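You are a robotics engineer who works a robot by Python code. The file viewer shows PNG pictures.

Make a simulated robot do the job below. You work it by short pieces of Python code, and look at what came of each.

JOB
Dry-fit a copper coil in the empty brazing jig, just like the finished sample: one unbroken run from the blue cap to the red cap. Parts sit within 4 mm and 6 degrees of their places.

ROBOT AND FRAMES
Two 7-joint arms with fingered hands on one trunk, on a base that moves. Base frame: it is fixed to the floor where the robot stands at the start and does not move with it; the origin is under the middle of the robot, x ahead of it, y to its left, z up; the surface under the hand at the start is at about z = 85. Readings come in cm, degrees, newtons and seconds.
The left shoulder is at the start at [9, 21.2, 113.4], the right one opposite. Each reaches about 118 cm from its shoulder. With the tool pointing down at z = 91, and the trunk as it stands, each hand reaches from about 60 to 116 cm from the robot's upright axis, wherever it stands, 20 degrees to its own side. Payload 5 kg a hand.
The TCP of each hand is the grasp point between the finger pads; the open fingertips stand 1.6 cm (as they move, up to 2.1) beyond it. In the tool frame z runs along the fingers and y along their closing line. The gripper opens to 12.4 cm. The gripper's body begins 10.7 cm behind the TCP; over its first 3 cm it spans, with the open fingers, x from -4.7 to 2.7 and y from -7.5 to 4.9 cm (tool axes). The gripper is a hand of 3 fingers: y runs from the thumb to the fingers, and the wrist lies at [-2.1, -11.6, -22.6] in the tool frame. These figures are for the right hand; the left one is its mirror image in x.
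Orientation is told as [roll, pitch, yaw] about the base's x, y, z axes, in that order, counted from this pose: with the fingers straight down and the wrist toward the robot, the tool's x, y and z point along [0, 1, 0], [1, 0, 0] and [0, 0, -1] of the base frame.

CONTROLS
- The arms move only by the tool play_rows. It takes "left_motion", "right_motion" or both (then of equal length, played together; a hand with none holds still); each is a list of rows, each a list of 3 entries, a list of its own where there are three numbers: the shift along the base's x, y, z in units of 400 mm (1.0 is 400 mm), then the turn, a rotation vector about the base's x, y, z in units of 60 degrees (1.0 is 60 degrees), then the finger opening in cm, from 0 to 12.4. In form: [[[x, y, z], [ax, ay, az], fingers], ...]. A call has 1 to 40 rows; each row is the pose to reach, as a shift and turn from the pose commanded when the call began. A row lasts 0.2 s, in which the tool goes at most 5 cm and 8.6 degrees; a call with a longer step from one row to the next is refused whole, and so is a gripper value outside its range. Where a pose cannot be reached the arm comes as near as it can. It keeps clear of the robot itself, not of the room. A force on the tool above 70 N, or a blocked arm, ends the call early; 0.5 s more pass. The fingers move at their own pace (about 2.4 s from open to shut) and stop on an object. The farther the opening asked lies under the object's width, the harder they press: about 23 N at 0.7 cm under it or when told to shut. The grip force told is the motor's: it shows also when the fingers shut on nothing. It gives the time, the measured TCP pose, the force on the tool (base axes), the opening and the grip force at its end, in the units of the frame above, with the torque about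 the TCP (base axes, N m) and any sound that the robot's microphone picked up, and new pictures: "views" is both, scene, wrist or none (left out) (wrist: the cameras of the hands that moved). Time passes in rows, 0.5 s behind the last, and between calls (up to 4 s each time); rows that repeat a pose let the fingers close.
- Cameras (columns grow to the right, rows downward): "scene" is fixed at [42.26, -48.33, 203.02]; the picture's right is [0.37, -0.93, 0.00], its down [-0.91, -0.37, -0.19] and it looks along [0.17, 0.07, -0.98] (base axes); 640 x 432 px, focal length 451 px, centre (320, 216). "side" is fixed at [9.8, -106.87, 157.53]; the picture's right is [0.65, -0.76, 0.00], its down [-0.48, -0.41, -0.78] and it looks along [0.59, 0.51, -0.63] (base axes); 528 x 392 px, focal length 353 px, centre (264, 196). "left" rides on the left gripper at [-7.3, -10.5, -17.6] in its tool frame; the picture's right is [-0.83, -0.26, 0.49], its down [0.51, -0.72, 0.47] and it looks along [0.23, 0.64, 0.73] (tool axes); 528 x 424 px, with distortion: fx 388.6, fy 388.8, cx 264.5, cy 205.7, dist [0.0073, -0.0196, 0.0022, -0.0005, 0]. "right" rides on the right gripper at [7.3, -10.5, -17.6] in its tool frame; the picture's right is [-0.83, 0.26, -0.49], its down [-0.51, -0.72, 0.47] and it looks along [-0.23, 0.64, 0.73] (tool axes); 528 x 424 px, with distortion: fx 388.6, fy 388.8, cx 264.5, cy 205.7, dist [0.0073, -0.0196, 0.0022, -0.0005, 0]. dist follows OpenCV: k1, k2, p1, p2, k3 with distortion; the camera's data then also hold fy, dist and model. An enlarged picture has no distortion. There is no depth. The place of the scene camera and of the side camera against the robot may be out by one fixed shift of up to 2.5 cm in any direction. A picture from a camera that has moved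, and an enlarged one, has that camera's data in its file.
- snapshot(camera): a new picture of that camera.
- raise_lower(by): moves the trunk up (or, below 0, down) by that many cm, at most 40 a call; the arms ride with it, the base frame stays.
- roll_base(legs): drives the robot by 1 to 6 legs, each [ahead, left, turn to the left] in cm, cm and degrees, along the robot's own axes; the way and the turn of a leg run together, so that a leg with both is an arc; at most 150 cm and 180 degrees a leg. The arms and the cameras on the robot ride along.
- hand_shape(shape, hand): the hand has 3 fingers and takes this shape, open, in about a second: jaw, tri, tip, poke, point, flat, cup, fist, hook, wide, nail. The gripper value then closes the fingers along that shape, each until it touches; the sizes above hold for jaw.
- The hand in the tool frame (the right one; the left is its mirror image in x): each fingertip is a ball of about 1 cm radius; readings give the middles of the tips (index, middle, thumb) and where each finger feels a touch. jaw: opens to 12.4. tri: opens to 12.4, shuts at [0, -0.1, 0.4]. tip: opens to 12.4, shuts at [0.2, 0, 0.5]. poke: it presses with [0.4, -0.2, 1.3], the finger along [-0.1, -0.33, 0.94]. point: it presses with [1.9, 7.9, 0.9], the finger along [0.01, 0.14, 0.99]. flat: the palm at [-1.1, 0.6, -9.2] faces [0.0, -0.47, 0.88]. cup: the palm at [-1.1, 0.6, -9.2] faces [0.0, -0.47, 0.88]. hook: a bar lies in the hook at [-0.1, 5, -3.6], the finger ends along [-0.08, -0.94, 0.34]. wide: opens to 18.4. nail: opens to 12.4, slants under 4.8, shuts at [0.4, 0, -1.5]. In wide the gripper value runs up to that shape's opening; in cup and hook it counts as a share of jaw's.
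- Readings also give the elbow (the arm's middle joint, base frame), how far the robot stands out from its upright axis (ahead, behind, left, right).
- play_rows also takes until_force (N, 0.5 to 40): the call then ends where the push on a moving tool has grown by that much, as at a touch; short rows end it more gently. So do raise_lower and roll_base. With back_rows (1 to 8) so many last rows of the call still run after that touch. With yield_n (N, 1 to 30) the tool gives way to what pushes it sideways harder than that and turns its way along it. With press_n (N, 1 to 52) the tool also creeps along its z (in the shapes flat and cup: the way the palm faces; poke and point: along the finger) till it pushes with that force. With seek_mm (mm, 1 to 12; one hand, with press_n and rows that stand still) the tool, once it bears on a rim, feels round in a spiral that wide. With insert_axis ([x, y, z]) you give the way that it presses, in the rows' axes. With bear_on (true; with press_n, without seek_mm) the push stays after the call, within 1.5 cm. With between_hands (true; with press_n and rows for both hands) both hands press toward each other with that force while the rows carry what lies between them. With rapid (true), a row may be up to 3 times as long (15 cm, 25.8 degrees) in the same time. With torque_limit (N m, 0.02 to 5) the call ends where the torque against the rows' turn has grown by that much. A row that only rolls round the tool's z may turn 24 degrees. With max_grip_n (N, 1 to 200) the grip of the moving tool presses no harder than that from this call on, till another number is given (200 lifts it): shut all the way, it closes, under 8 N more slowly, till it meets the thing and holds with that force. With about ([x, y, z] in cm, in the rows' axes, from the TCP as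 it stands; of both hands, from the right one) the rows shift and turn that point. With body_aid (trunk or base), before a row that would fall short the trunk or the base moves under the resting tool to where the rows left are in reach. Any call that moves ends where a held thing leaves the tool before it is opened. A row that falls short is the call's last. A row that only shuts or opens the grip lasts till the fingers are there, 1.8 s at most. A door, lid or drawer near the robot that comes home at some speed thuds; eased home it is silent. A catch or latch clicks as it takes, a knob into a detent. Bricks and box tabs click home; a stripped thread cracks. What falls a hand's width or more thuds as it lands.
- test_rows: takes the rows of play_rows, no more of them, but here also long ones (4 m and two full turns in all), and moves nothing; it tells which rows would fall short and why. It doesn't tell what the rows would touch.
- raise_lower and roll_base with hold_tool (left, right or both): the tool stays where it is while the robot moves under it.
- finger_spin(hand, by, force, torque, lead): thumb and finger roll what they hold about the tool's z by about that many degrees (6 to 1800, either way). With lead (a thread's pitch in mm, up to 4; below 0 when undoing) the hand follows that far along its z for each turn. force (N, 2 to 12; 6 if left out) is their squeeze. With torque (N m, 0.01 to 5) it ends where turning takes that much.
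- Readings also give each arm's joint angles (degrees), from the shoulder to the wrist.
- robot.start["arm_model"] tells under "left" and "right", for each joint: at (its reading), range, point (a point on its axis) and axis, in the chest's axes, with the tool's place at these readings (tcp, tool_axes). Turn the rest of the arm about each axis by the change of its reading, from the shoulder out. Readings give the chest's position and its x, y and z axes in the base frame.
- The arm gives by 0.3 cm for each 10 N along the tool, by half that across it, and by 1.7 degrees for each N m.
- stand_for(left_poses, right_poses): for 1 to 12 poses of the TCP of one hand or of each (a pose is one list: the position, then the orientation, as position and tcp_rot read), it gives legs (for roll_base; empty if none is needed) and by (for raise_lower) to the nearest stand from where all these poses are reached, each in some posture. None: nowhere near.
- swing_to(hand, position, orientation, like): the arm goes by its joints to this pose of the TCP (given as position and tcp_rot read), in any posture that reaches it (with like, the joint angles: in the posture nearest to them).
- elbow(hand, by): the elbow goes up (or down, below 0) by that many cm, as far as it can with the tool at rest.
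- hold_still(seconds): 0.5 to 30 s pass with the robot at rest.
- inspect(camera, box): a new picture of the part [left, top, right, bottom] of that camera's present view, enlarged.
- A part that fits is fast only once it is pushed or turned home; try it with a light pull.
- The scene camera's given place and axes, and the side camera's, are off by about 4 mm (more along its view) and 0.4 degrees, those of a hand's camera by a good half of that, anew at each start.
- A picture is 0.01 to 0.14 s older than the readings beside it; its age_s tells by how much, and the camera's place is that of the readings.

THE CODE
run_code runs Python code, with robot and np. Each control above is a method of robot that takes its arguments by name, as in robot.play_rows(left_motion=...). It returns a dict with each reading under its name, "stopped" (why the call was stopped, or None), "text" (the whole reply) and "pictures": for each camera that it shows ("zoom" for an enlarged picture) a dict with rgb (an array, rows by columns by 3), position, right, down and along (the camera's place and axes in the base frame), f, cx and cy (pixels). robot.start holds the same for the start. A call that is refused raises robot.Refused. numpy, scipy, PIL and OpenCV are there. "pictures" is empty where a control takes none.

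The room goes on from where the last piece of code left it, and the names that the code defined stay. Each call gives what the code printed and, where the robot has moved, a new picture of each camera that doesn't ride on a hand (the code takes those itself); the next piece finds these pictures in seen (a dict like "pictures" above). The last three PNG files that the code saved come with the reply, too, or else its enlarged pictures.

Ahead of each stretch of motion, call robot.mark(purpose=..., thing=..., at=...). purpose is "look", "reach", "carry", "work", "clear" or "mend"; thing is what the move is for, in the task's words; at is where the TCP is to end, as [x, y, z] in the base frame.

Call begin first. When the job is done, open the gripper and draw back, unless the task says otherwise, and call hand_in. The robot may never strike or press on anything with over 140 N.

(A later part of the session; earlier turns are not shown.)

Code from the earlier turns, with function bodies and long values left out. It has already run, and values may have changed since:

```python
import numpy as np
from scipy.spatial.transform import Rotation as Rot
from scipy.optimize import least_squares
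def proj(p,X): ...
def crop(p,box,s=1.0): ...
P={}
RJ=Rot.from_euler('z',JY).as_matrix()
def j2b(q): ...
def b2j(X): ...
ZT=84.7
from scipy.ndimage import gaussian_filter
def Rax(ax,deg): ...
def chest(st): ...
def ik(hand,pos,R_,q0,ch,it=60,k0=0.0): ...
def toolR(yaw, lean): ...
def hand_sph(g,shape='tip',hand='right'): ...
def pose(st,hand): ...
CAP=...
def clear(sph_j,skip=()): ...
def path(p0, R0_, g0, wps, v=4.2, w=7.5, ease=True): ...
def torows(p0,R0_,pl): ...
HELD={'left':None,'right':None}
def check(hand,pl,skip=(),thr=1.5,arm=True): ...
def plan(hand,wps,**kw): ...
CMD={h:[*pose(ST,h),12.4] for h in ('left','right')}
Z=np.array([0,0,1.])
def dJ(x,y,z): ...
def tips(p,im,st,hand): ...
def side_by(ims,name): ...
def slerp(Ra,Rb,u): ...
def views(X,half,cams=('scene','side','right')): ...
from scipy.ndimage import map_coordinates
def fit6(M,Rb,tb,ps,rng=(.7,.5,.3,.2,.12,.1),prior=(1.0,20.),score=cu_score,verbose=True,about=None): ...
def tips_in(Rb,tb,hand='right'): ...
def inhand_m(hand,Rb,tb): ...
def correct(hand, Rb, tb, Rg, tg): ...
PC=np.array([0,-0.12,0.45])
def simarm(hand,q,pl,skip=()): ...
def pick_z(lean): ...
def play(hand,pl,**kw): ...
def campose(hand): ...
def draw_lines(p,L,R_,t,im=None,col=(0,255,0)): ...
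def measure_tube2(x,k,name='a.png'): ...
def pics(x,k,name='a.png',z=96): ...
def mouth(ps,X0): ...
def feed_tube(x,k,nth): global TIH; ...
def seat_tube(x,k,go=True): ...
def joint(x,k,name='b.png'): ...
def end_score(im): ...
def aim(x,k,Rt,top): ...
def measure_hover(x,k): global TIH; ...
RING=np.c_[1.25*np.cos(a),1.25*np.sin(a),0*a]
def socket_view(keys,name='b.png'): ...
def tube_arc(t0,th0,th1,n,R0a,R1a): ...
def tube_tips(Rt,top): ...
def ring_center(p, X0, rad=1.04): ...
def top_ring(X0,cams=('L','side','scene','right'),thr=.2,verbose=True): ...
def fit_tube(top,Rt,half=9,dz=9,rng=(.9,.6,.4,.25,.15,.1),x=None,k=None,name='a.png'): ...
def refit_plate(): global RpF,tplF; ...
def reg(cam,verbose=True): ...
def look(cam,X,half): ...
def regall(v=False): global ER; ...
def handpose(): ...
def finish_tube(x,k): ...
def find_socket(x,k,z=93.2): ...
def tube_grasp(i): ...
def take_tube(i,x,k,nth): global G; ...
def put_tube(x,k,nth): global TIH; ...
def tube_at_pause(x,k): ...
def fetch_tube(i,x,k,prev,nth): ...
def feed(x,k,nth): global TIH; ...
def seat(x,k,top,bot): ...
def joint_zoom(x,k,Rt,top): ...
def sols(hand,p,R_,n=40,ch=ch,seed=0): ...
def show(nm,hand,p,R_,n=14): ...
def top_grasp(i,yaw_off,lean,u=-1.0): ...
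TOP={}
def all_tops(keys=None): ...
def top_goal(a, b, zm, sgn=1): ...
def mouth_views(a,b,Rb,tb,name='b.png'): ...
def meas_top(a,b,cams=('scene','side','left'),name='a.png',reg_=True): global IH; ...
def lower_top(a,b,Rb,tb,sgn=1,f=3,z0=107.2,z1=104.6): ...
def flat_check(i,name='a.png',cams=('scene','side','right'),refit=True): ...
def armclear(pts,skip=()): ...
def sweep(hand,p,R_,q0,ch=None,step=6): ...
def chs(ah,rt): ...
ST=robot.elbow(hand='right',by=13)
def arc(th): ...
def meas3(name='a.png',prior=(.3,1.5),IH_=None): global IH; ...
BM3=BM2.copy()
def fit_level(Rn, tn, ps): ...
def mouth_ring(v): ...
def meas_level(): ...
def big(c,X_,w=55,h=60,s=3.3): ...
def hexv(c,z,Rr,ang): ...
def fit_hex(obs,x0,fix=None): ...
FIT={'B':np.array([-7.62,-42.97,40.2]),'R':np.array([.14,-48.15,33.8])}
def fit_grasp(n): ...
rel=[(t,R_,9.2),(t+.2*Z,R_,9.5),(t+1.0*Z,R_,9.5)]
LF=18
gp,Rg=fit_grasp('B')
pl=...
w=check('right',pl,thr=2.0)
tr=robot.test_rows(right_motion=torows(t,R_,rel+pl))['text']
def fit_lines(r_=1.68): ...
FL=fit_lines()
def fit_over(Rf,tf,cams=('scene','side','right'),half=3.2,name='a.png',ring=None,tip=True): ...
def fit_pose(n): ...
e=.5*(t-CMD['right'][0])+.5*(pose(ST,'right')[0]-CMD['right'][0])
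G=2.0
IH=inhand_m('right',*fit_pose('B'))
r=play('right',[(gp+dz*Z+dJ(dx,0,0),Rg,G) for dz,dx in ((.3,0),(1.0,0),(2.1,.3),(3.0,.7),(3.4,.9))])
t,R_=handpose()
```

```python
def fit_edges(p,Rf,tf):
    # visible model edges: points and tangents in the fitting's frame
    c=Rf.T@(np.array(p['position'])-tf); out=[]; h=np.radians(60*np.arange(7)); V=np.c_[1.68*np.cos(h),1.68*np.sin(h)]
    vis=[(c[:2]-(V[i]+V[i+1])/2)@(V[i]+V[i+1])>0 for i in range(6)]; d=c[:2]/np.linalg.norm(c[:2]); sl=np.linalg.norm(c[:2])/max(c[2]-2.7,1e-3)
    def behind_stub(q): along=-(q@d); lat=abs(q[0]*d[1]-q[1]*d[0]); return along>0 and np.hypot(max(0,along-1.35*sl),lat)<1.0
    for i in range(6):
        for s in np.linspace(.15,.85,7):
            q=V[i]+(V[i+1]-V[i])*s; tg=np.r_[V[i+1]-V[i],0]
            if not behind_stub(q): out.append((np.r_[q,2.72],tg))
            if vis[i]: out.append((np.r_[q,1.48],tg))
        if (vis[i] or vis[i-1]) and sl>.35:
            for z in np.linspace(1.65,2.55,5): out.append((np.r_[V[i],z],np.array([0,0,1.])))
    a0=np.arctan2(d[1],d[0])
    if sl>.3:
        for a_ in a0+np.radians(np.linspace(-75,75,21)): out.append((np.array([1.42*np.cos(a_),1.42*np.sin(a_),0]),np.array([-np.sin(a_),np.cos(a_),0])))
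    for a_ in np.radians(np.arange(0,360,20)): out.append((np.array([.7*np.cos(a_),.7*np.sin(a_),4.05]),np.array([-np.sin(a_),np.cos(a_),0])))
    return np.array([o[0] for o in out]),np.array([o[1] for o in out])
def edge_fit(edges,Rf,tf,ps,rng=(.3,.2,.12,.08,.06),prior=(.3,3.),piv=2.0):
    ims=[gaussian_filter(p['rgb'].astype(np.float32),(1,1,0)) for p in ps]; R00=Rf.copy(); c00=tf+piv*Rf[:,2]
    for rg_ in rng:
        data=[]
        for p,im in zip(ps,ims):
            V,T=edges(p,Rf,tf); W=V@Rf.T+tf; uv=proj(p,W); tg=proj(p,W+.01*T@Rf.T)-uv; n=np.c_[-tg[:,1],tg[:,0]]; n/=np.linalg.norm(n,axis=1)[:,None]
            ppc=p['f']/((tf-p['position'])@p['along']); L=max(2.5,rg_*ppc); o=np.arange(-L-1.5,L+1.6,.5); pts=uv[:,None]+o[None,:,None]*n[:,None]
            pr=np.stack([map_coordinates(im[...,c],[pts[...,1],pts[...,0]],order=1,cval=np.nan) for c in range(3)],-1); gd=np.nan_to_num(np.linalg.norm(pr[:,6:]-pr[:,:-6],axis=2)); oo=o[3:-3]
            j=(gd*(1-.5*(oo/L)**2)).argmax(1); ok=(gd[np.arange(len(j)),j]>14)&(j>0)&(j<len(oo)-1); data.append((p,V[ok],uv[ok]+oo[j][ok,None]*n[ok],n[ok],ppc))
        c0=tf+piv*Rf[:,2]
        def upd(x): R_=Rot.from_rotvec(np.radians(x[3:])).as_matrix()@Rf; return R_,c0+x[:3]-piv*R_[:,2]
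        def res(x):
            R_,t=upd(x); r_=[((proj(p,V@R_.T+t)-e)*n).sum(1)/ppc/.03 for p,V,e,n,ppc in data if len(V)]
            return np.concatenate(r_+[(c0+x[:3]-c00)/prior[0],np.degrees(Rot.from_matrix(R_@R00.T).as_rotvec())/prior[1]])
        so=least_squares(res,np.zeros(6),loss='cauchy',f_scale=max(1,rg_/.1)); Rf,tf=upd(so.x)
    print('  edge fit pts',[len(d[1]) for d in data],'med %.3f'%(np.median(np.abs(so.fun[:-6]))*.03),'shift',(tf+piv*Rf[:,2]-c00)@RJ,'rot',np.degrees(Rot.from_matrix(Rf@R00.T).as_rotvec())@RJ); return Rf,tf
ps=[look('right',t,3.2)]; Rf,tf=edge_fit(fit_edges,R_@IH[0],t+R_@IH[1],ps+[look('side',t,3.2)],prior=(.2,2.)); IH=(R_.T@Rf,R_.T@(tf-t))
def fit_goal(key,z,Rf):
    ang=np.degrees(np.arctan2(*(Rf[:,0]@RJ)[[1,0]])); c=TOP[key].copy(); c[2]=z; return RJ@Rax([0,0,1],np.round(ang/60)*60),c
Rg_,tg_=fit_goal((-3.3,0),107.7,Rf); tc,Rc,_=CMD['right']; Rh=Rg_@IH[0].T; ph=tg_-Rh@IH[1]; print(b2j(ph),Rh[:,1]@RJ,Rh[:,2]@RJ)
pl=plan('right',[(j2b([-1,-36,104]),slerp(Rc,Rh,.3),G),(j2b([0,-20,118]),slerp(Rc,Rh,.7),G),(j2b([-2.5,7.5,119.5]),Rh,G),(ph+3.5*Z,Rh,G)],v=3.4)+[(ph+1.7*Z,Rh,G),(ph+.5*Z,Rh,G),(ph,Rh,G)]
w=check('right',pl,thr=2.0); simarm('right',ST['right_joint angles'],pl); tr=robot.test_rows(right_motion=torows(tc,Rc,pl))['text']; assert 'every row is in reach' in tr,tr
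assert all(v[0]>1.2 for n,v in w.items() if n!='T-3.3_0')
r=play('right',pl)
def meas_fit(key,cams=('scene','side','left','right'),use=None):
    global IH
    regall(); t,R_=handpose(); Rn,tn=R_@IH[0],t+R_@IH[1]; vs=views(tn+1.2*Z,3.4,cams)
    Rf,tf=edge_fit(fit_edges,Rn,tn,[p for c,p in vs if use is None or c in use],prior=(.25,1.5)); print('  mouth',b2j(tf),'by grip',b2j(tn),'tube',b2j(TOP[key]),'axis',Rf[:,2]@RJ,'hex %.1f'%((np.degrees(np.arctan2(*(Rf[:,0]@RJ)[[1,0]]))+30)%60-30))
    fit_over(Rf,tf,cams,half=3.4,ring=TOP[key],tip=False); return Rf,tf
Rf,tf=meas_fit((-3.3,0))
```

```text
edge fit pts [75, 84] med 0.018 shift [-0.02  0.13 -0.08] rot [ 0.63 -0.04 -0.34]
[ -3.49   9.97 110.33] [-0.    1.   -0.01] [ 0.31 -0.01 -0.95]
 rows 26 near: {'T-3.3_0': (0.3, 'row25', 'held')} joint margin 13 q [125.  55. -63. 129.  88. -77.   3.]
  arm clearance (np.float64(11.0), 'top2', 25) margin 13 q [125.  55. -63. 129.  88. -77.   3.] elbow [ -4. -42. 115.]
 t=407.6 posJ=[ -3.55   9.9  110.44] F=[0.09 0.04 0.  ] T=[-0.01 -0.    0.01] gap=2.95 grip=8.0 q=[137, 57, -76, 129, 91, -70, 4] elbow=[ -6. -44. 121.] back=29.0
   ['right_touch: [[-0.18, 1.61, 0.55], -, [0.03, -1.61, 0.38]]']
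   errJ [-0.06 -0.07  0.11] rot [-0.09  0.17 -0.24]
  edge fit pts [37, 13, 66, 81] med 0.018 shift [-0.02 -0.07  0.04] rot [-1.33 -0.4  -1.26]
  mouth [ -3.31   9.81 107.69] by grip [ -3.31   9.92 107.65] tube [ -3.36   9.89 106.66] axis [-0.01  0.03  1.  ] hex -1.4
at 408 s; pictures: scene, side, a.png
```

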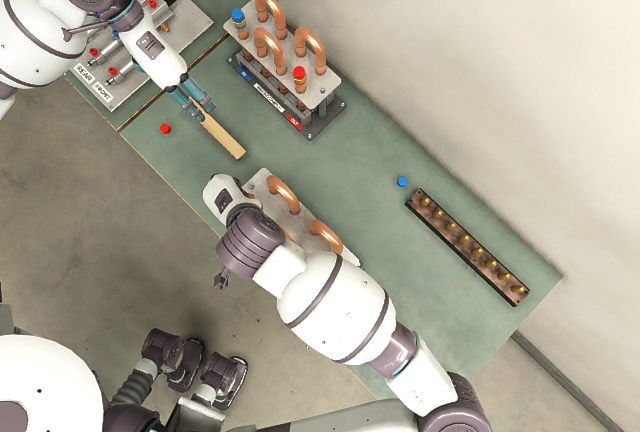

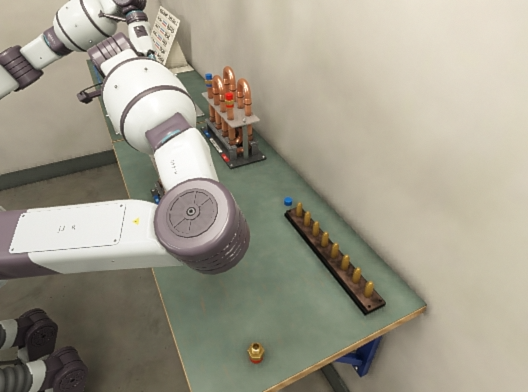

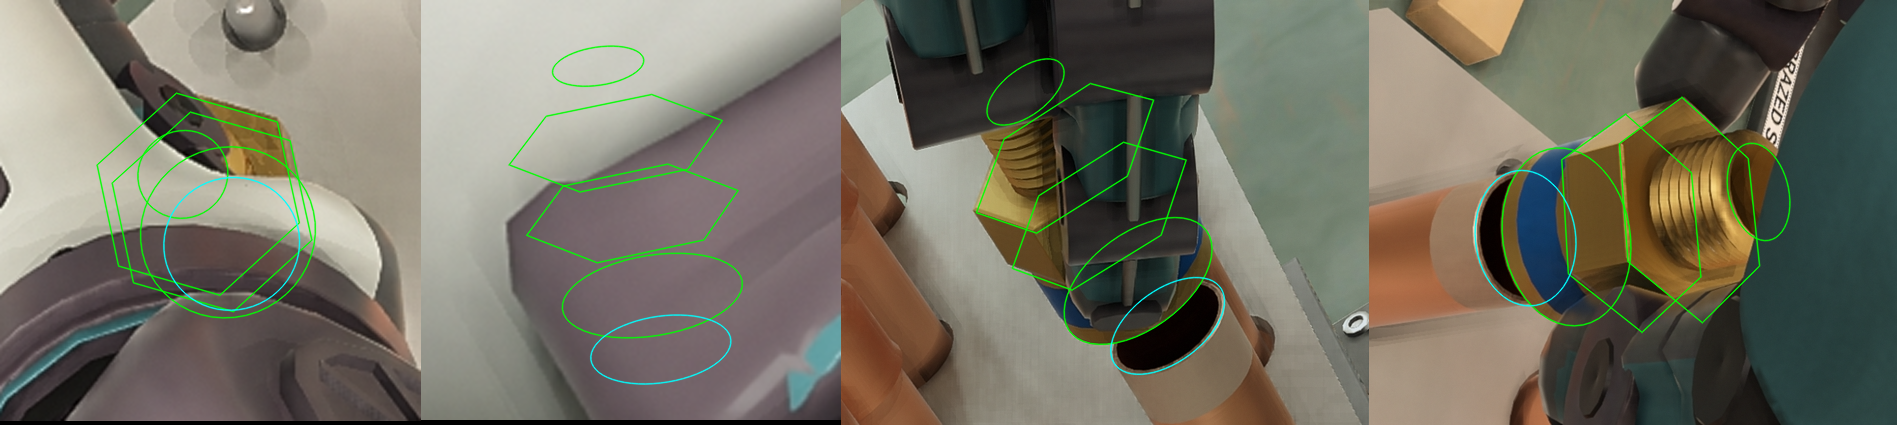

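```python
def lower_fit(key,Rf,tf,f=4):
    Rg_,tg_=fit_goal(key,107.15,Rf); Rg_=slerp(Rf,Rg_,.75); p0,Rh=correct('right',Rf,tf,Rg_,tg_)
    pl=plan('right',[(p0,Rh,G)],v=.3,w=.8,ease=False); pl+=path(*pl[-1],[(p0-2.6*Z,Rh,G)],v=.27,ease=False)
    return play('right',pl,until_force=f)
robot.mark(purpose='work',thing='push the blue fitting onto the IN tube',at=j2b([-3.5,9.9,107.7]).tolist())
r=lower_fit((-3.3,0),Rf,tf+dJ(0,.02,0))
Rf,tf=meas_fit((-3.3,0),cams=('left','right'))
```

```text
t=410.7 posJ=[ -3.59  10.05 107.68] F=[-0.83 -1.11 -1.3 ] T=[-0.03 -0.    0.03] gap=2.92 grip=7.8 q=[135, 58, -78, 131, 89, -66, 2] elbow=[ -6. -45. 119.] back=29.0
   ['right_touch: [[-0.03, 1.58, 0.66], -, [-0.07, -1.69, 0.25]]', "stopped in row 12 (right hand): the force on the tool changed by as much as was asked; the commanded pose now lies on the row's line, as far along as the tool got"]
   errJ [-0.06  0.07  0.49] rot [0.12 0.2  0.11]
  edge fit pts [61, 54] med 0.022 shift [0.15 0.1  0.03] rot [-5.38 -3.03 -0.11]
  mouth [ -3.21  10.02 105.09] by grip [ -3.47  10.11 105.05] tube [ -3.36   9.89 106.66] axis [-0.05  0.08  1.  ] hex 1.1
at 411 s; pictures: scene, side, a.png
```

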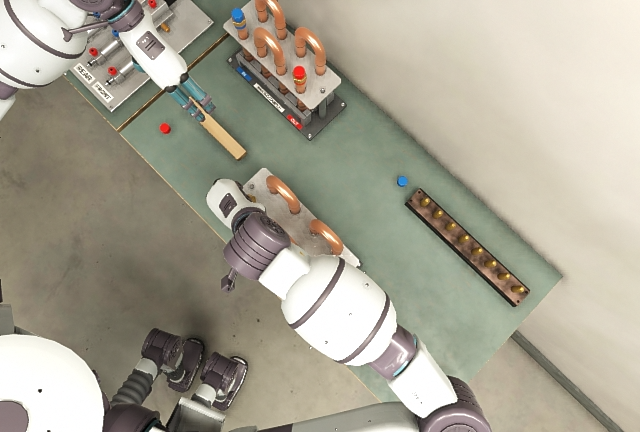

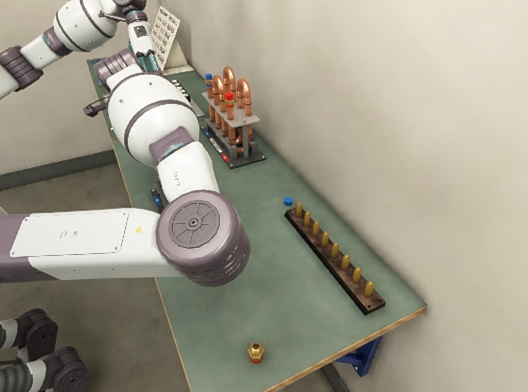

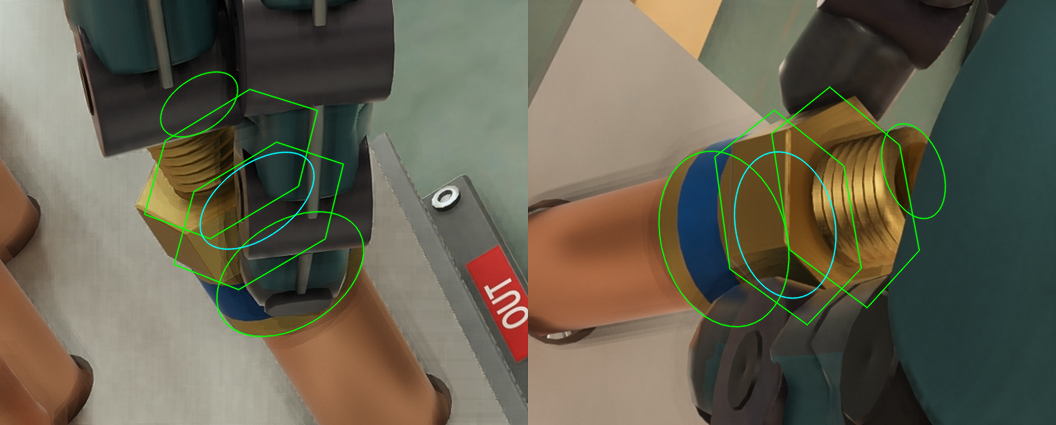

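```python
t,R_,_=CMD['right']; HELD['right']=None; CAP['fitB']=((-3.3,9.9,106.5),(-3.3,9.9,107.6),1.7)
gp,Rg=fit_grasp('R')
rel=[(t,R_,3.8),(t+.2*Z,R_,4.1),(t+1.2*Z,R_,4.1)]
pl=path(*rel[-1],[(t+dJ(0,0,10),R_,4.2),(j2b([0,-18,117.5]),slerp(R_,Rg,.4),4.4),(gp+dJ(0,3,12),slerp(R_,Rg,.95),4.4),(gp+3.6*Z,Rg,4.4)])
w=check('right',pl,thr=2.0); simarm('right',ST['right_joint angles'],pl); tr=robot.test_rows(right_motion=torows(t,R_,rel+pl))['text']; assert 'every row is in reach' in tr,tr
assert all(v[0]>.8 for n,v in w.items() if n!='fitB')
robot.mark(purpose='reach',thing='red fitting',at=gp.tolist())
r=play('right',rel+pl)
regall(); fit_over(*fit_pose('R'),name='b.png')
Rn,tn=fit_goal((-3.3,0),105.1,Rf); vs=views(tn+1.5*Z,3.4,('scene','side','left'))
RfB,tfB=edge_fit(fit_edges,Rn,tn,[p for c,p in vs],rng=(.4,.3,.2,.12,.08,.06),prior=(.3,6.)); print('  mouth',b2j(tfB),'axis',RfB[:,2]@RJ,'hex %.1f'%((np.degrees(np.arctan2(*(RfB[:,0]@RJ)[[1,0]]))+30)%60-30))
fit_over(RfB,tfB,('scene','side','left'),half=3.4,tip=False)
```

```text
rows 21 near: {'fitB': (1.0, 'row0', 'hand1'), 'top3': (1.8, 'row0', 'hand1'), 'fitR': (1.9, 'row20', 'hand1')} joint margin 15 q [123. 125. -90. 121. 109. -53. -57.]
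  arm clearance (np.float64(13.0), 'top2', 0) margin 15 q [123. 125. -90. 121. 109. -53. -57.] elbow [-52. -67. 113.]
 t=416.8 posJ=[  0.26 -47.93  90.87] F=[0.36 0.69 0.8 ] T=[-0.01 -0.03 -0.02] gap=4.37 grip=0.1 q=[137, 125, -96, 120, 103, -60, -54] elbow=[-52. -67. 108.] back=28.9
   errJ [ 0.19  0.05 -0.26] rot [ 0.31  0.18 -0.11]
  edge fit pts [81, 81, 95] med 0.019 shift [0.02 0.13 0.03] rot [ 1.35 -0.19 -6.99]
  mouth [ -3.33  10.06 105.13] axis [-0.   -0.02  1.  ] hex -7.0
at 417 s; pictures: scene, side, b.png, a.png
```

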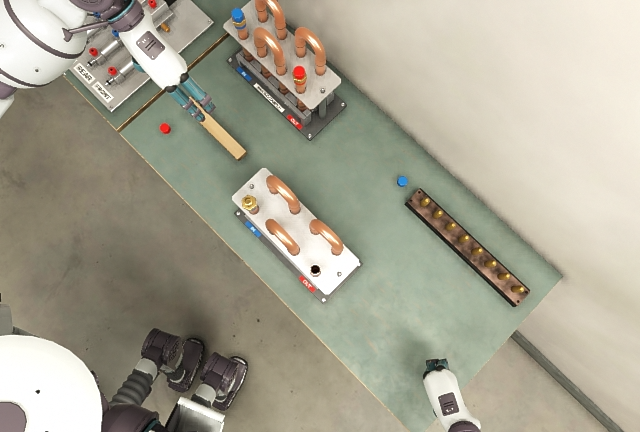

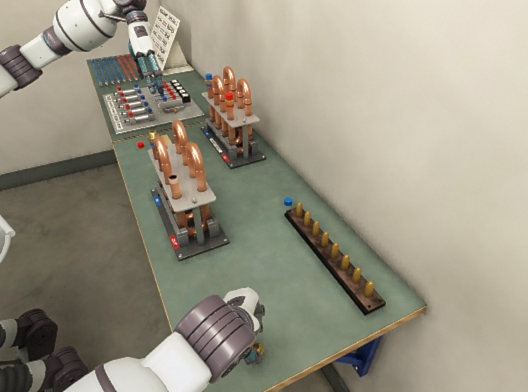

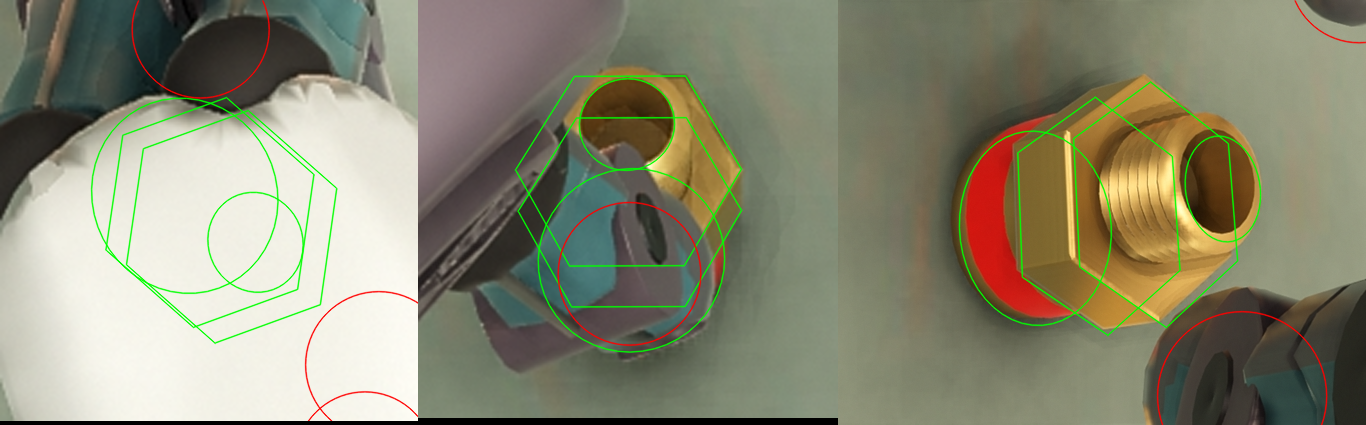

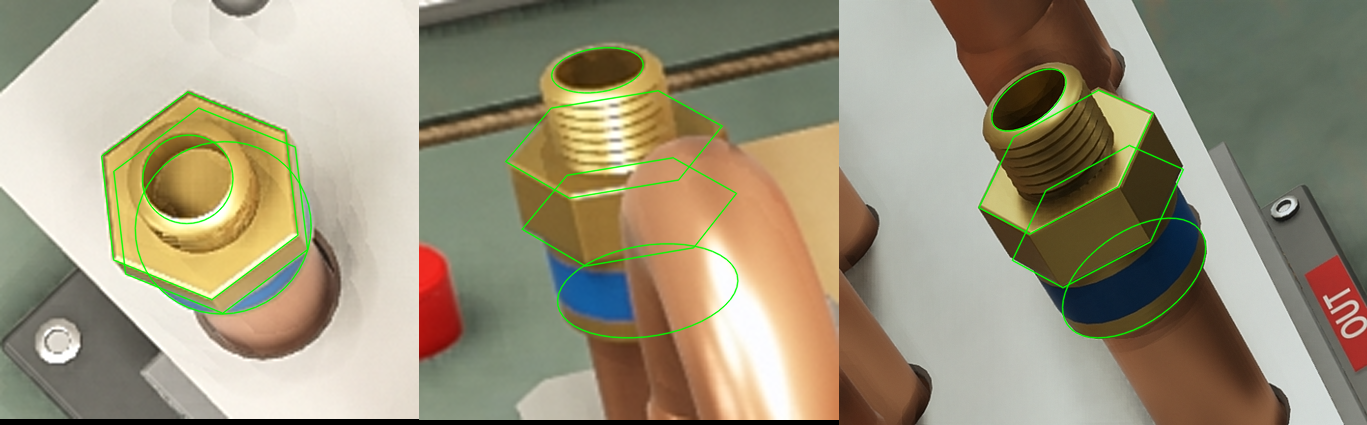

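```python
t,R_=handpose(); Rf,tf=edge_fit(fit_edges,*fit_pose('R'),[look('right',fit_pose('R')[1]+1.5*Z,3.2)],prior=(.15,.5)); d_=(tf-fit_pose('R')[1])
e=.6*(t-d_-CMD['right'][0])+.4*(pose(ST,'right')[0]-CMD['right'][0]); print('err',e@RJ); CMD['right'][0]=CMD['right'][0]+e*.7
r=play('right',[(gp+2.2*Z,Rg,4.3),(gp+.9*Z,Rg,4.1),(gp+.25*Z,Rg,4.0),(gp,Rg,4.0)],until_force=4); assert not r['stopped']
print(tips_in(*fit_pose('R')))
G=2.0; r=play('right',[(gp,Rg,G)]*3,max_grip_n=8); print(tips_in(*fit_pose('R')))
assert 2.2<r['right_finger_gap']<3.2 and r['right_grip_force']>4
CAP.pop('fitR'); t,R_=campose('right'); ER=np.zeros(6)
Rf,tf=edge_fit(fit_edges,*fit_pose('R'),[look('right',fit_pose('R')[1]+1.5*Z,3.2)],prior=(.15,2.)); IH=(R_.T@Rf,R_.T@(tf-t)); fit_over(Rf,tf,('right',),name='b.png')
HELD['right']=np.array([[*(IH[0]@[0,0,z]+IH[1]),rr] for z,rr in ((1.0,1.5),(2.1,1.7),(3.2,.95))])
Rg_,tg_=fit_goal((-3.3,3),107.7,Rf); tc,Rc,_=CMD['right']; Rh=Rg_@IH[0].T; ph=tg_-Rh@IH[1]; print(b2j(ph),Rh[:,1]@RJ,Rh[:,2]@RJ)
pl=[(tc+.3*Z,Rc,G),(tc+1.1*Z,Rc,G),(tc+2.6*Z,Rc,G)]
pl+=path(*pl[-1],[(j2b([0,-40,100]),slerp(Rc,Rh,.3),G),(j2b([-1.5,-22,113]),slerp(Rc,Rh,.8),G),(ph+dJ(0,-2,2.6),Rh,G)],v=3.4,ease=False)+[(ph+dJ(0,-.6,1.3),Rh,G),(ph+.4*Z,Rh,G),(ph,Rh,G)]
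w=check('right',pl[2:],thr=2.0); simarm('right',ST['right_joint angles'],pl); tr=robot.test_rows(right_motion=torows(tc,Rc,pl))['text']; assert 'every row is in reach' in tr,tr
assert all(v[0]>1.0 for n,v in w.items() if n!='T-3.3_3')
robot.mark(purpose='carry',thing='red fitting onto the OUT tube',at=j2b([-3.4,-9.9,107.6]).tolist())
r=play('right',pl)
Rf,tf=meas_fit((-3.3,3),cams=('scene','side','right'))
```

```text
edge fit pts [105] med 0.018 shift [-0.1   0.1   0.08] rot [ 1.26 -4.51 -0.01]
err [ 0.17  0.12 -0.35]
 t=418.7 posJ=[  0.04 -48.11  87.7 ] F=[ 0.06 -0.41  0.4 ] T=[ 0.01  0.   -0.02] gap=4.08 grip=0.1 q=[137, 126, -100, 120, 102, -58, -56] elbow=[-52. -67. 107.] back=29.0
   errJ [-0.03 -0.13  0.17] rot [ 0.27  0.09 -0.01]
[array([2.52, 1.51, 2.29]), array([-2.62, -1.48,  2.37])]
 t=420.4 posJ=[  0.07 -48.1   87.68] F=[0.09 0.04 0.3 ] T=[ 0.   -0.01  0.02] gap=3.22 grip=8.0 q=[137, 126, -100, 120, 102, -58, -56] elbow=[-52. -67. 107.] back=29.0
   ['right_touch: [[-0.05, 1.7, 0.52], -, [0.05, -1.73, 0.35]]']
   errJ [ 0.   -0.11  0.15] rot [ 0.18  0.14 -0.11]
[array([2.06, 1.26, 2.21]), array([-2.14, -1.19,  2.39])]
Traceback (most recent call last):
  File "code184", line 6, in <module>
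    assert 2.2<r['right_finger_gap']<3.2 and r['right_grip_force']>4
           ^^^^^^^^^^^^^^^^^^^^^^^^^^^^^^^^^^^^^^^^^^^^^^^^^^^^^^^^^
AssertionError
at 420 s; pictures: scene, side, 2845_zoom.png
```

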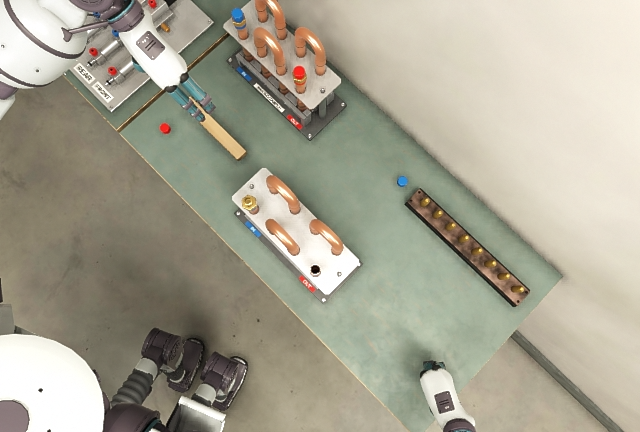

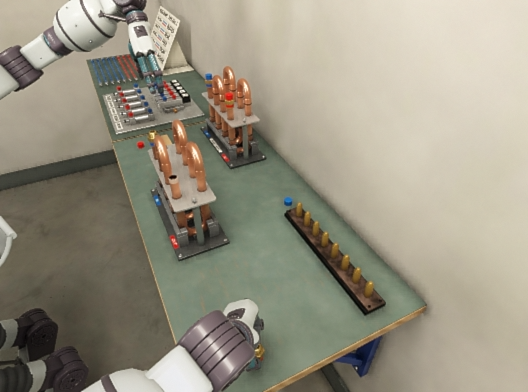

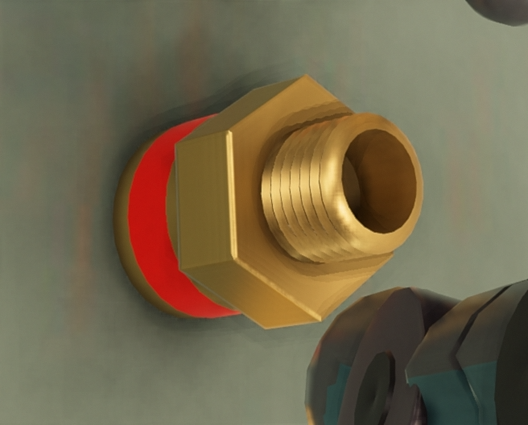

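```python
CAP.pop('fitR'); t,R_=campose('right'); ER=np.zeros(6)
Rf,tf=edge_fit(fit_edges,*fit_pose('R'),[look('right',fit_pose('R')[1]+1.5*Z,3.2)],prior=(.1,.08)); IH=(R_.T@Rf,R_.T@(tf-t)); fit_over(Rf,tf,('right',),name='b.png')
HELD['right']=np.array([[*(IH[0]@[0,0,z]+IH[1]),rr] for z,rr in ((1.0,1.5),(2.1,1.7),(3.2,.95))])
Rg_,tg_=fit_goal((-3.3,3),107.7,Rf); tc,Rc,_=CMD['right']; Rh=Rg_@IH[0].T; ph=tg_-Rh@IH[1]; print(b2j(ph),Rh[:,1]@RJ,Rh[:,2]@RJ)
pl=[(tc+.3*Z,Rc,G),(tc+1.1*Z,Rc,G),(tc+2.6*Z,Rc,G)]
pl+=path(*pl[-1],[(j2b([0,-40,100]),slerp(Rc,Rh,.3),G),(j2b([-1.5,-22,113]),slerp(Rc,Rh,.8),G),(ph+dJ(0,-2,2.6),Rh,G)],v=3.4,ease=False)+[(ph+dJ(0,-.6,1.3),Rh,G),(ph+.4*Z,Rh,G),(ph,Rh,G)]
w=check('right',pl[2:],thr=2.0); simarm('right',ST['right_joint angles'],pl); tr=robot.test_rows(right_motion=torows(tc,Rc,pl))['text']; assert 'every row is in reach' in tr,tr
assert all(v[0]>1.0 for n,v in w.items() if n!='T-3.3_3')
robot.mark(purpose='carry',thing='red fitting onto the OUT tube',at=j2b([-3.4,-9.9,107.6]).tolist())
r=play('right',pl)
Rf,tf=meas_fit((-3.3,3),cams=('scene','side','right'))
```

```text
edge fit pts [87] med 0.011 shift [-0.22  0.11  0.17] rot [-0.02  0.   -0.04]
[ -3.26  -9.7  110.24] [0. 1. 0.] [ 0.3  -0.   -0.95]
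 rows 18 near: {'T-3.3_3': (0.5, 'row17', 'held'), 'top3': (1.9, 'row17', 'hand0')} joint margin 10 q [125.  85. -60. 134. 106. -71. -19.]
  arm clearance (np.float64(18.4), 'table', 0) margin 10 q [124.  84. -59. 134. 106. -72. -19.] elbow [-20. -60. 115.]
 t=424.9 posJ=[ -3.08  -9.75 110.35] F=[-0.66  0.27 -0.5 ] T=[-0.01  0.03 -0.02] gap=3.22 grip=8.5 q=[135, 85, -71, 134, 107, -70, -19] elbow=[-21. -60. 116.] back=29.0
   ['right_touch: [[-0.03, 1.73, 0.53], -, [0.0, -1.76, 0.28]]']
   errJ [ 0.18 -0.05  0.11] rot [ 0.09  0.14 -0.21]
  edge fit pts [29, 0, 81] med 0.014 shift [ 0.16  0.12 -0.17] rot [-1.63  1.26 -1.27]
  mouth [ -3.11  -9.83 107.6 ] by grip [ -3.23  -9.89 107.78] tube [ -3.3   -9.87 106.63] axis [0.03 0.03 1.  ] hex -1.4
at 425 s; pictures: scene, side, b.png, a.png
```

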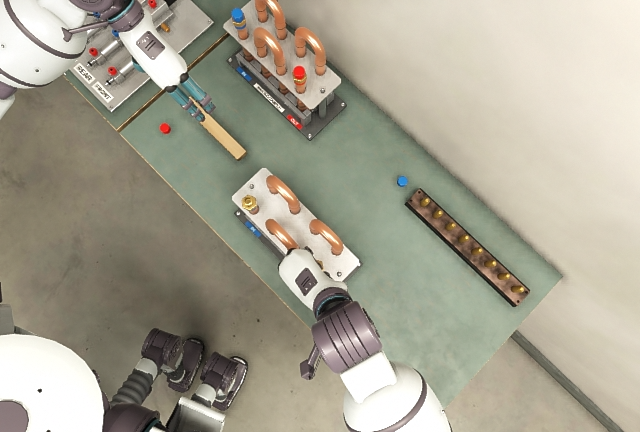

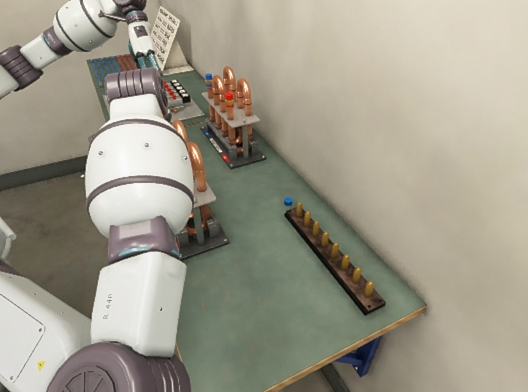

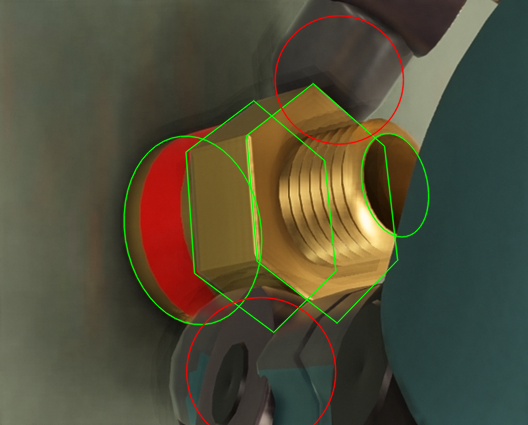

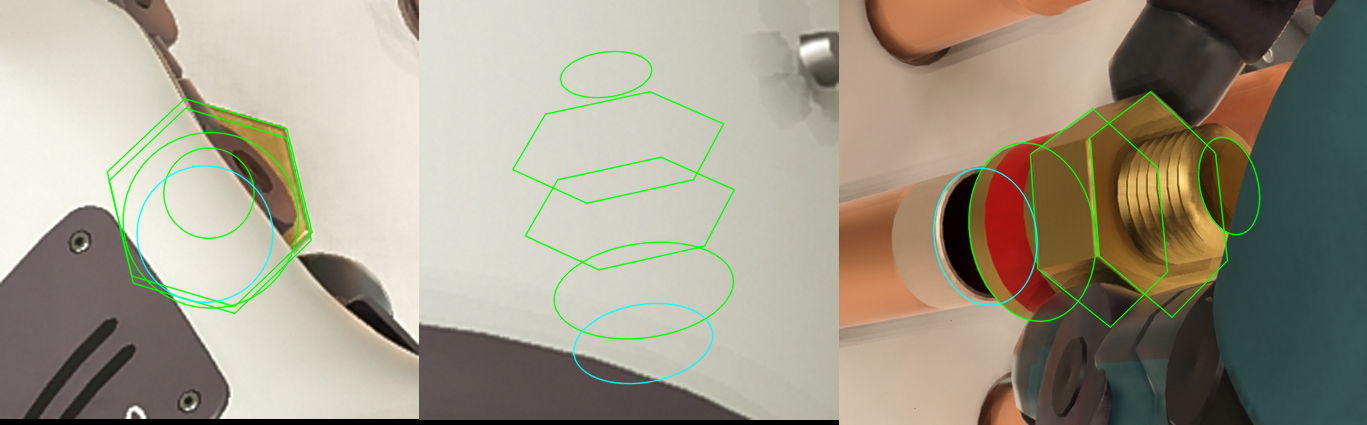

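```python
robot.mark(purpose='work',thing='push the red fitting onto the OUT tube',at=j2b([-3.4,-9.8,107.7]).tolist())
IH=(R_.T@Rf,R_.T@(tf-t)) if False else IH
Rf_=slerp(Rf,fit_goal((-3.3,3),107,Rf)[0],.3)
r=lower_fit((-3.3,3),Rf_,tf+dJ(-.02,0,0),f=3)
regall(); t,R_=handpose(); Rn,tn=fit_goal((-3.3,3),(t+R_@IH[1])[2]-.15,Rf); vs=views(tn+1.2*Z,3.4,('scene','right'))
Rf,tf=edge_fit(fit_edges,Rn,tn,[p for c,p in vs],rng=(.4,.3,.2,.12,.08,.06),prior=(.25,2.5)); print('  mouth',b2j(tf),'axis',Rf[:,2]@RJ,'hex %.1f'%((np.degrees(np.arctan2(*(Rf[:,0]@RJ)[[1,0]]))+30)%60-30))
fit_over(Rf,tf,('scene','right'),half=3.4,tip=False)
```

```text
t=427.9 posJ=[ -3.77  -9.99 107.86] F=[-0.1  0.5 -0.1] T=[0.   0.02 0.04] gap=3.0 grip=7.6 q=[132, 87, -71, 136, 105, -66, -21] elbow=[-22. -61. 115.] back=29.0
   ['right_touch: [[0.09, 1.65, 0.51], -, [0.01, -1.52, 0.29]]', "stopped in row 12 (right hand): the force on the tool changed by as much as was asked; the commanded pose now lies on the row's line, as far along as the tool got"]
   errJ [-0.31 -0.21  0.67] rot [ 0.05  0.1  -0.17]
  edge fit pts [31, 65] med 0.012 shift [0.09 0.1  0.01] rot [ -0.24  -0.07 -12.47]
  mouth [ -3.2   -9.78 105.08] axis [-0.  0.  1.] hex -12.5
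at 428 s; pictures: scene, side, a.png
```

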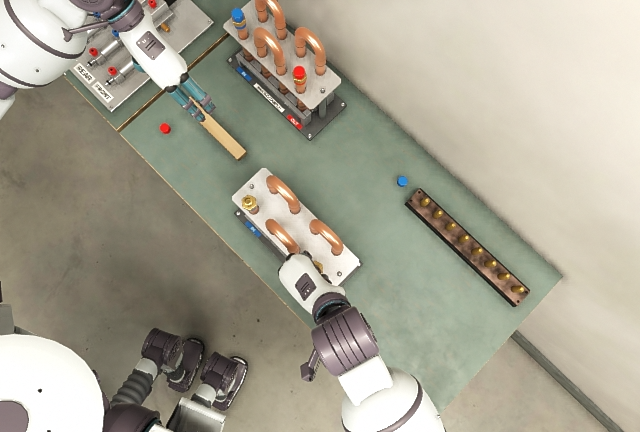

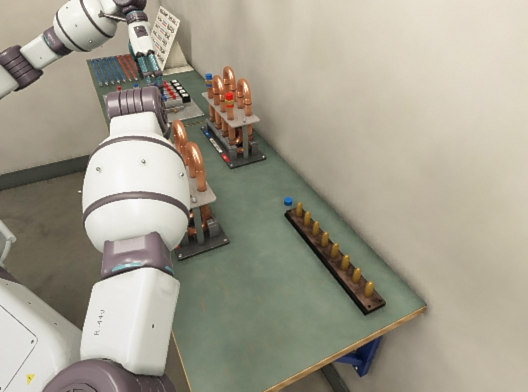

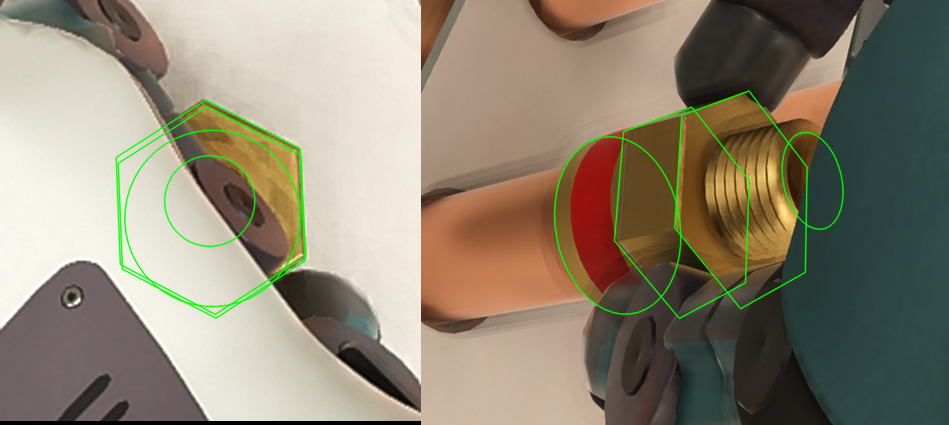

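```python
def hexang(Rf): return (np.degrees(np.arctan2(*(Rf[:,0]@RJ)[[1,0]]))+30)%60-30
def twist(hand,c,ang,n=4):
    tc,Rc,g=CMD[hand]; t,_=campose(hand); c=c+(tc-t)*[1,1,0]*0
    pl=[]
    for s in np.linspace(0,1,n+1)[1:]:
        dR=Rax([0,0,1],ang*s); pl.append((tc+(dR@(t-c)-(t-c))*[1,1,0],dR@Rc,g))
    return pl
pl=twist('right',tf,12.5); check('right',pl,thr=1.2,skip=('T-3.3_3',))
r=play('right',pl,until_force=6)
def meas_seated(Rn,tn,cams=('scene','right'),name='a.png'):
    vs=views(tn+1.2*Z,3.4,cams); Rf,tf=edge_fit(fit_edges,Rn,tn,[p for c,p in vs],rng=(.4,.3,.2,.12,.08,.06),prior=(.25,2.5)); print('  mouth',b2j(tf),'axis',Rf[:,2]@RJ,'hex %.1f'%hexang(Rf))
    fit_over(Rf,tf,cams,half=3.4,tip=False,name=name); return Rf,tf
regall(); RfR,tfR=meas_seated(Rax([0,0,1],9)@Rf,tf)
```

```text
rows 4 near: {'top3': (0.7, 'row1', 'hand18')} joint margin 9 q [128.  87. -69. 133. 114. -67. -38.]
 t=429.1 posJ=[ -3.64  -9.81 107.81] F=[-0.84 -0.57 -0.7 ] T=[0.   0.02 0.02] gap=2.98 grip=8.1 q=[130, 87, -71, 133, 114, -67, -38] elbow=[-22. -61. 115.] back=29.0
   ['right_touch: [[0.1, 1.62, 0.51], -, [0.1, -1.52, 0.37]]']
   errJ [-0.18  0.06 -0.05] rot [ 0.12 -0.28 -0.08]
  edge fit pts [26, 71] med 0.008 shift [ 0.02  0.12 -0.15] rot [-0.67  0.54  1.96]
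  mouth [ -3.2   -9.69 104.92] axis [0.01 0.02 1.  ] hex -1.5
at 429 s; pictures: scene, side, a.png
```

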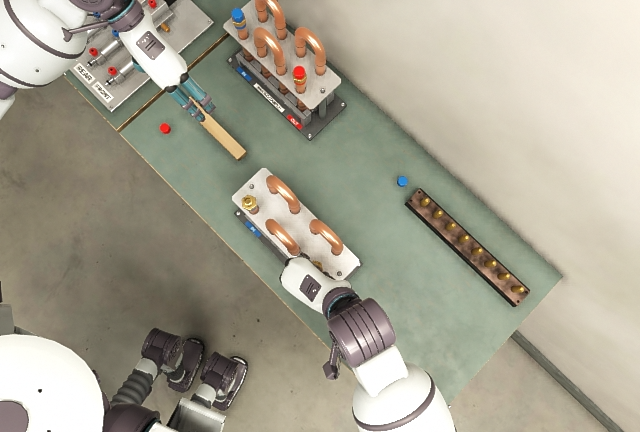

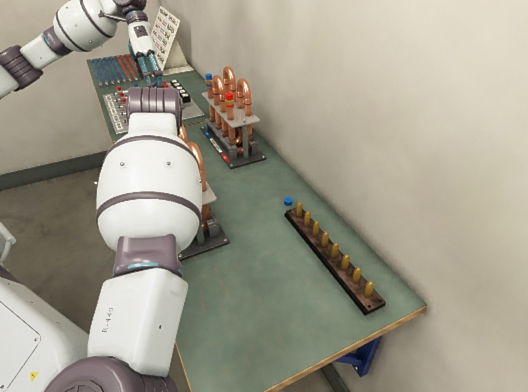

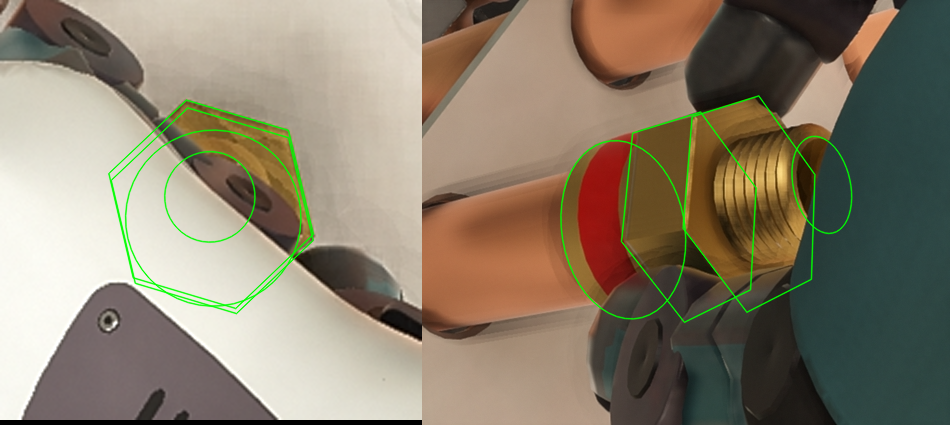

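```python
CH=1.6
def cap_edges(p,Rc_,tc_):
    c=Rc_.T@(np.array(p['position'])-tc_); d=c[:2]/np.linalg.norm(c[:2]); a0=np.arctan2(d[1],d[0]); out=[]; sl=np.linalg.norm(c[:2])/c[2]
    ring=lambda a_,rr,z:(np.array([rr*np.cos(a_),rr*np.sin(a_),z]),np.array([-np.sin(a_),np.cos(a_),0]))
    out+=[ring(a_,1.25,0) for a_ in a0+np.radians(np.linspace(-80,80,21))]+[ring(a_,1.21,CH-.04) for a_ in a0+np.pi+np.radians(np.linspace(-75,75,21))]
    if sl>.3:
        for s in (-1,1): out+=[(ring(a0+s*np.arccos(1.25/np.linalg.norm(c[:2])),1.25,z)[0],np.array([0,0,1.])) for z in np.linspace(.15,CH-.25,7)]
    return np.array([o[0] for o in out]),np.array([o[1] for o in out])
a_=np.linspace(0,2*np.pi,49); CL=[np.c_[rr*np.cos(a_),rr*np.sin(a_),np.full(49,z)] for rr,z in ((1.25,0),(1.21,CH-.04))]
def cap_over(Rc_,tc_,cams,half=2.6,name='a.png',fitting=None,hand=None):
    ims=[]
    for c,p in views(tc_+.5*Z,half,cams):
        if c in('scene','side'): uv=proj(p,tc_+.5*Z)[0]; ppc=p['f']/((tc_-p['position'])@p['along']); p=crop(p,[*(uv-half*ppc),*(uv+half*ppc)],420/(2*half*ppc))
        im=p['rgb'].copy(); draw_lines(p,CL,Rc_,tc_,im,(0,255,0))
        if fitting is not None: draw_lines(p,FL[2:],*fitting,im,(0,255,255))
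        if hand: tips(p,im,ST,hand)
        ims.append(im)
    side_by(ims,name)
CAPP={}
for n in 'BR':
    c0=P['cap'+n]*[1,1,0]+ZT*Z; ps=[p for c,p in views(c0+.8*Z,3,('scene','side'))]
    if n=='R': ps=ps[:1]
    _,c1=edge_fit(cap_edges,RJ,c0,ps,prior=(.2,.05),piv=.8); CAPP[n]=c1; print(n,b2j(c1)); cap_over(RJ,c1,('scene','side'),name={'B':'b.png','R':'c.png'}[n])
t,R_,_=CMD['right']; HELD['right']=None; CAP['fitR']=((-3.25,-9.8,106.5),(-3.25,-9.8,107.6),1.7)
Rg=toolR(90,8); gp=CAPP['B']-Rg@PC; gp[2]=pick_z(8)
rel=[(t,R_,3.7),(t+.2*Z,R_,3.9),(t+1.2*Z,R_,3.9)]
pl=path(*rel[-1],[(t+dJ(0,-.5,9),R_,4.0),(j2b([14,-11,116]),slerp(R_,Rg,.6),4.0),(gp+dJ(-3,0,12),Rg,4.0),(gp+3*Z,Rg,4.0)])
w=check('right',pl,thr=2.0); check('right',[(gp,Rg,3.8)],thr=2.0); simarm('right',ST['right_joint angles'],pl+[(gp,Rg,3.8)]); tr=robot.test_rows(right_motion=torows(t,R_,rel+pl))['text']; print(tr)
```

```text
edge fit pts [56, 56] med 0.001 shift [-0.01 -0.    0.  ] rot [ 0. -0. -0.]
B [29.88 -8.61 84.98]
  edge fit pts [56] med 0.001 shift [-0.03  0.04  0.01] rot [-0. -0. -0.]
R [-4.44 46.37 84.99]
 rows 16 near: {'fitR': (1.0, 'row0', 'hand0'), 'top3': (2.0, 'row0', 'hand0'), 'rack': (1.7, 'row15', 'hand1')} joint margin 13 q [110.  61. -70.  81. 106. -67. -55.]
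 rows 1 near: {'table': (-0.1, 'row0', 'hand0'), 'rack': (0.7, 'row0', 'hand1'), 'capB': (0.3, 'row0', 'hand1'), 'peg0': (1.4, 'row0', 'hand7')} joint margin 52 q [115.  61. -82.  80. 112. -61. -58.]
  arm clearance (np.float64(11.0), 'plate', 16) margin 13 q [107.  60. -70.  80. 106. -65. -56.] elbow [ -7. -46. 107.]
every row is in reach
right fingertips at the last pose, as now bent (base frame): [[79.5, -56.3, 88.8], [78.8, -58.8, 96.5], [77.8, -60.6, 89.0]]
at 429 s; pictures: scene, side, b.png, c.png
```

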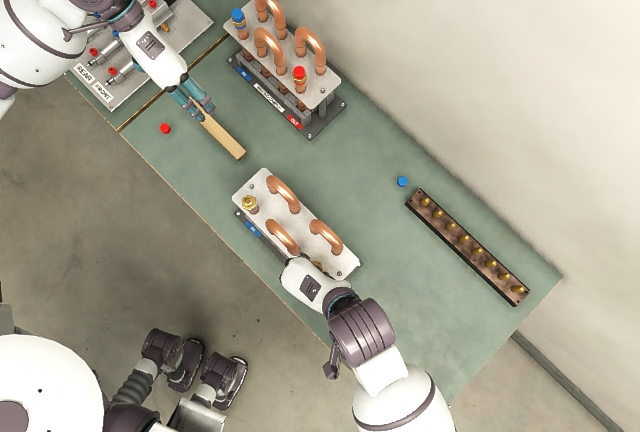

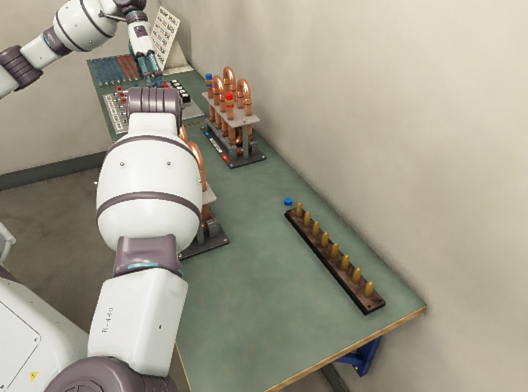

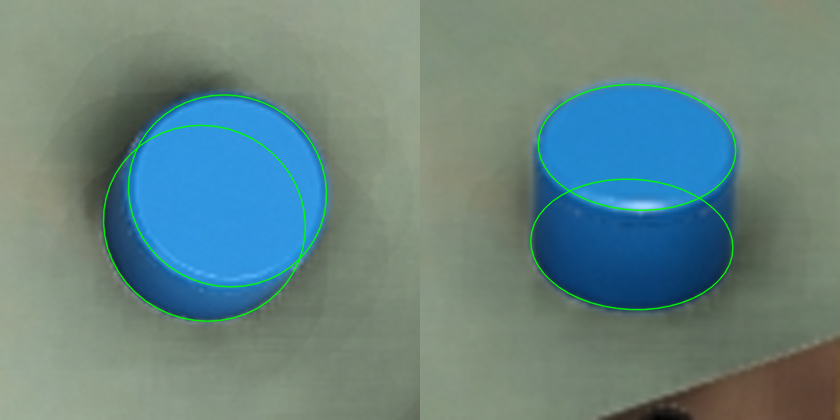

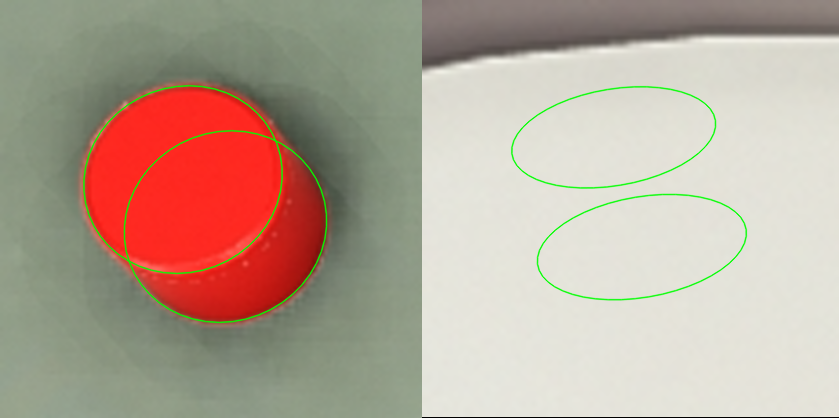

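```python
Rg=toolR(75,8); gp=CAPP['B']-Rg@PC; gp[2]=pick_z(8)
pl=path(*rel[-1],[(t+dJ(0,-.5,9),R_,4.0),(j2b([14,-11,116]),slerp(R_,Rg,.6),4.0),(gp+dJ(-3,0,12),Rg,3.8),(gp+3*Z,Rg,3.7)])
w=check('right',pl,thr=2.0); check('right',[(gp,Rg,3.5)],thr=2.0); simarm('right',ST['right_joint angles'],pl+[(gp,Rg,3.5)]); tr=robot.test_rows(right_motion=torows(t,R_,rel+pl))['text']; assert 'every row is in reach' in tr,tr
robot.mark(purpose='reach',thing='blue cap',at=gp.tolist())
r=play('right',rel+pl)
regall(); cap_over(RJ,CAPP['B'],('scene','side','right'),half=4,hand='right',name='b.png')
RfR,tfR=meas_seated(RfR,j2b([-3.25,-9.8,105.1]),cams=('scene','side'))
```

```text
rows 16 near: {'fitR': (1.0, 'row0', 'hand0'), 'top3': (2.0, 'row0', 'hand0'), 'rack': (1.8, 'row15', 'hand1')} joint margin 13 q [110.  63. -72.  87.  97. -60. -36.]
 rows 1 near: {'table': (-0.1, 'row0', 'hand0'), 'rack': (1.0, 'row0', 'hand1'), 'capB': (0.3, 'row0', 'hand1'), 'peg0': (2.0, 'row0', 'hand7')} joint margin 54 q [116.  64. -83.  86. 101. -54. -37.]
  arm clearance (np.float64(10.5), 'plate', 16) margin 13 q [108.  63. -72.  86.  97. -58. -37.] elbow [ -8. -48. 107.]
 t=434.1 posJ=[29.7  -8.45 89.37] F=[ 0.14 -1.35  0.7 ] T=[-0.    0.01  0.03] gap=3.86 grip=0.2 q=[117, 64, -82, 87, 101, -57, -36] elbow=[ -8. -48. 110.] back=29.0
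   errJ [-0.15  0.03 -0.02] rot [ 0.08  0.29 -0.31]
  edge fit pts [73, 97] med 0.021 shift [-0.05 -0.03 -0.01] rot [-0.66 -0.25 -0.25]
  mouth [ -3.29  -9.86 105.09] axis [0.   0.03 1.  ] hex -1.8
at 434 s; pictures: scene, side, b.png, a.png
```

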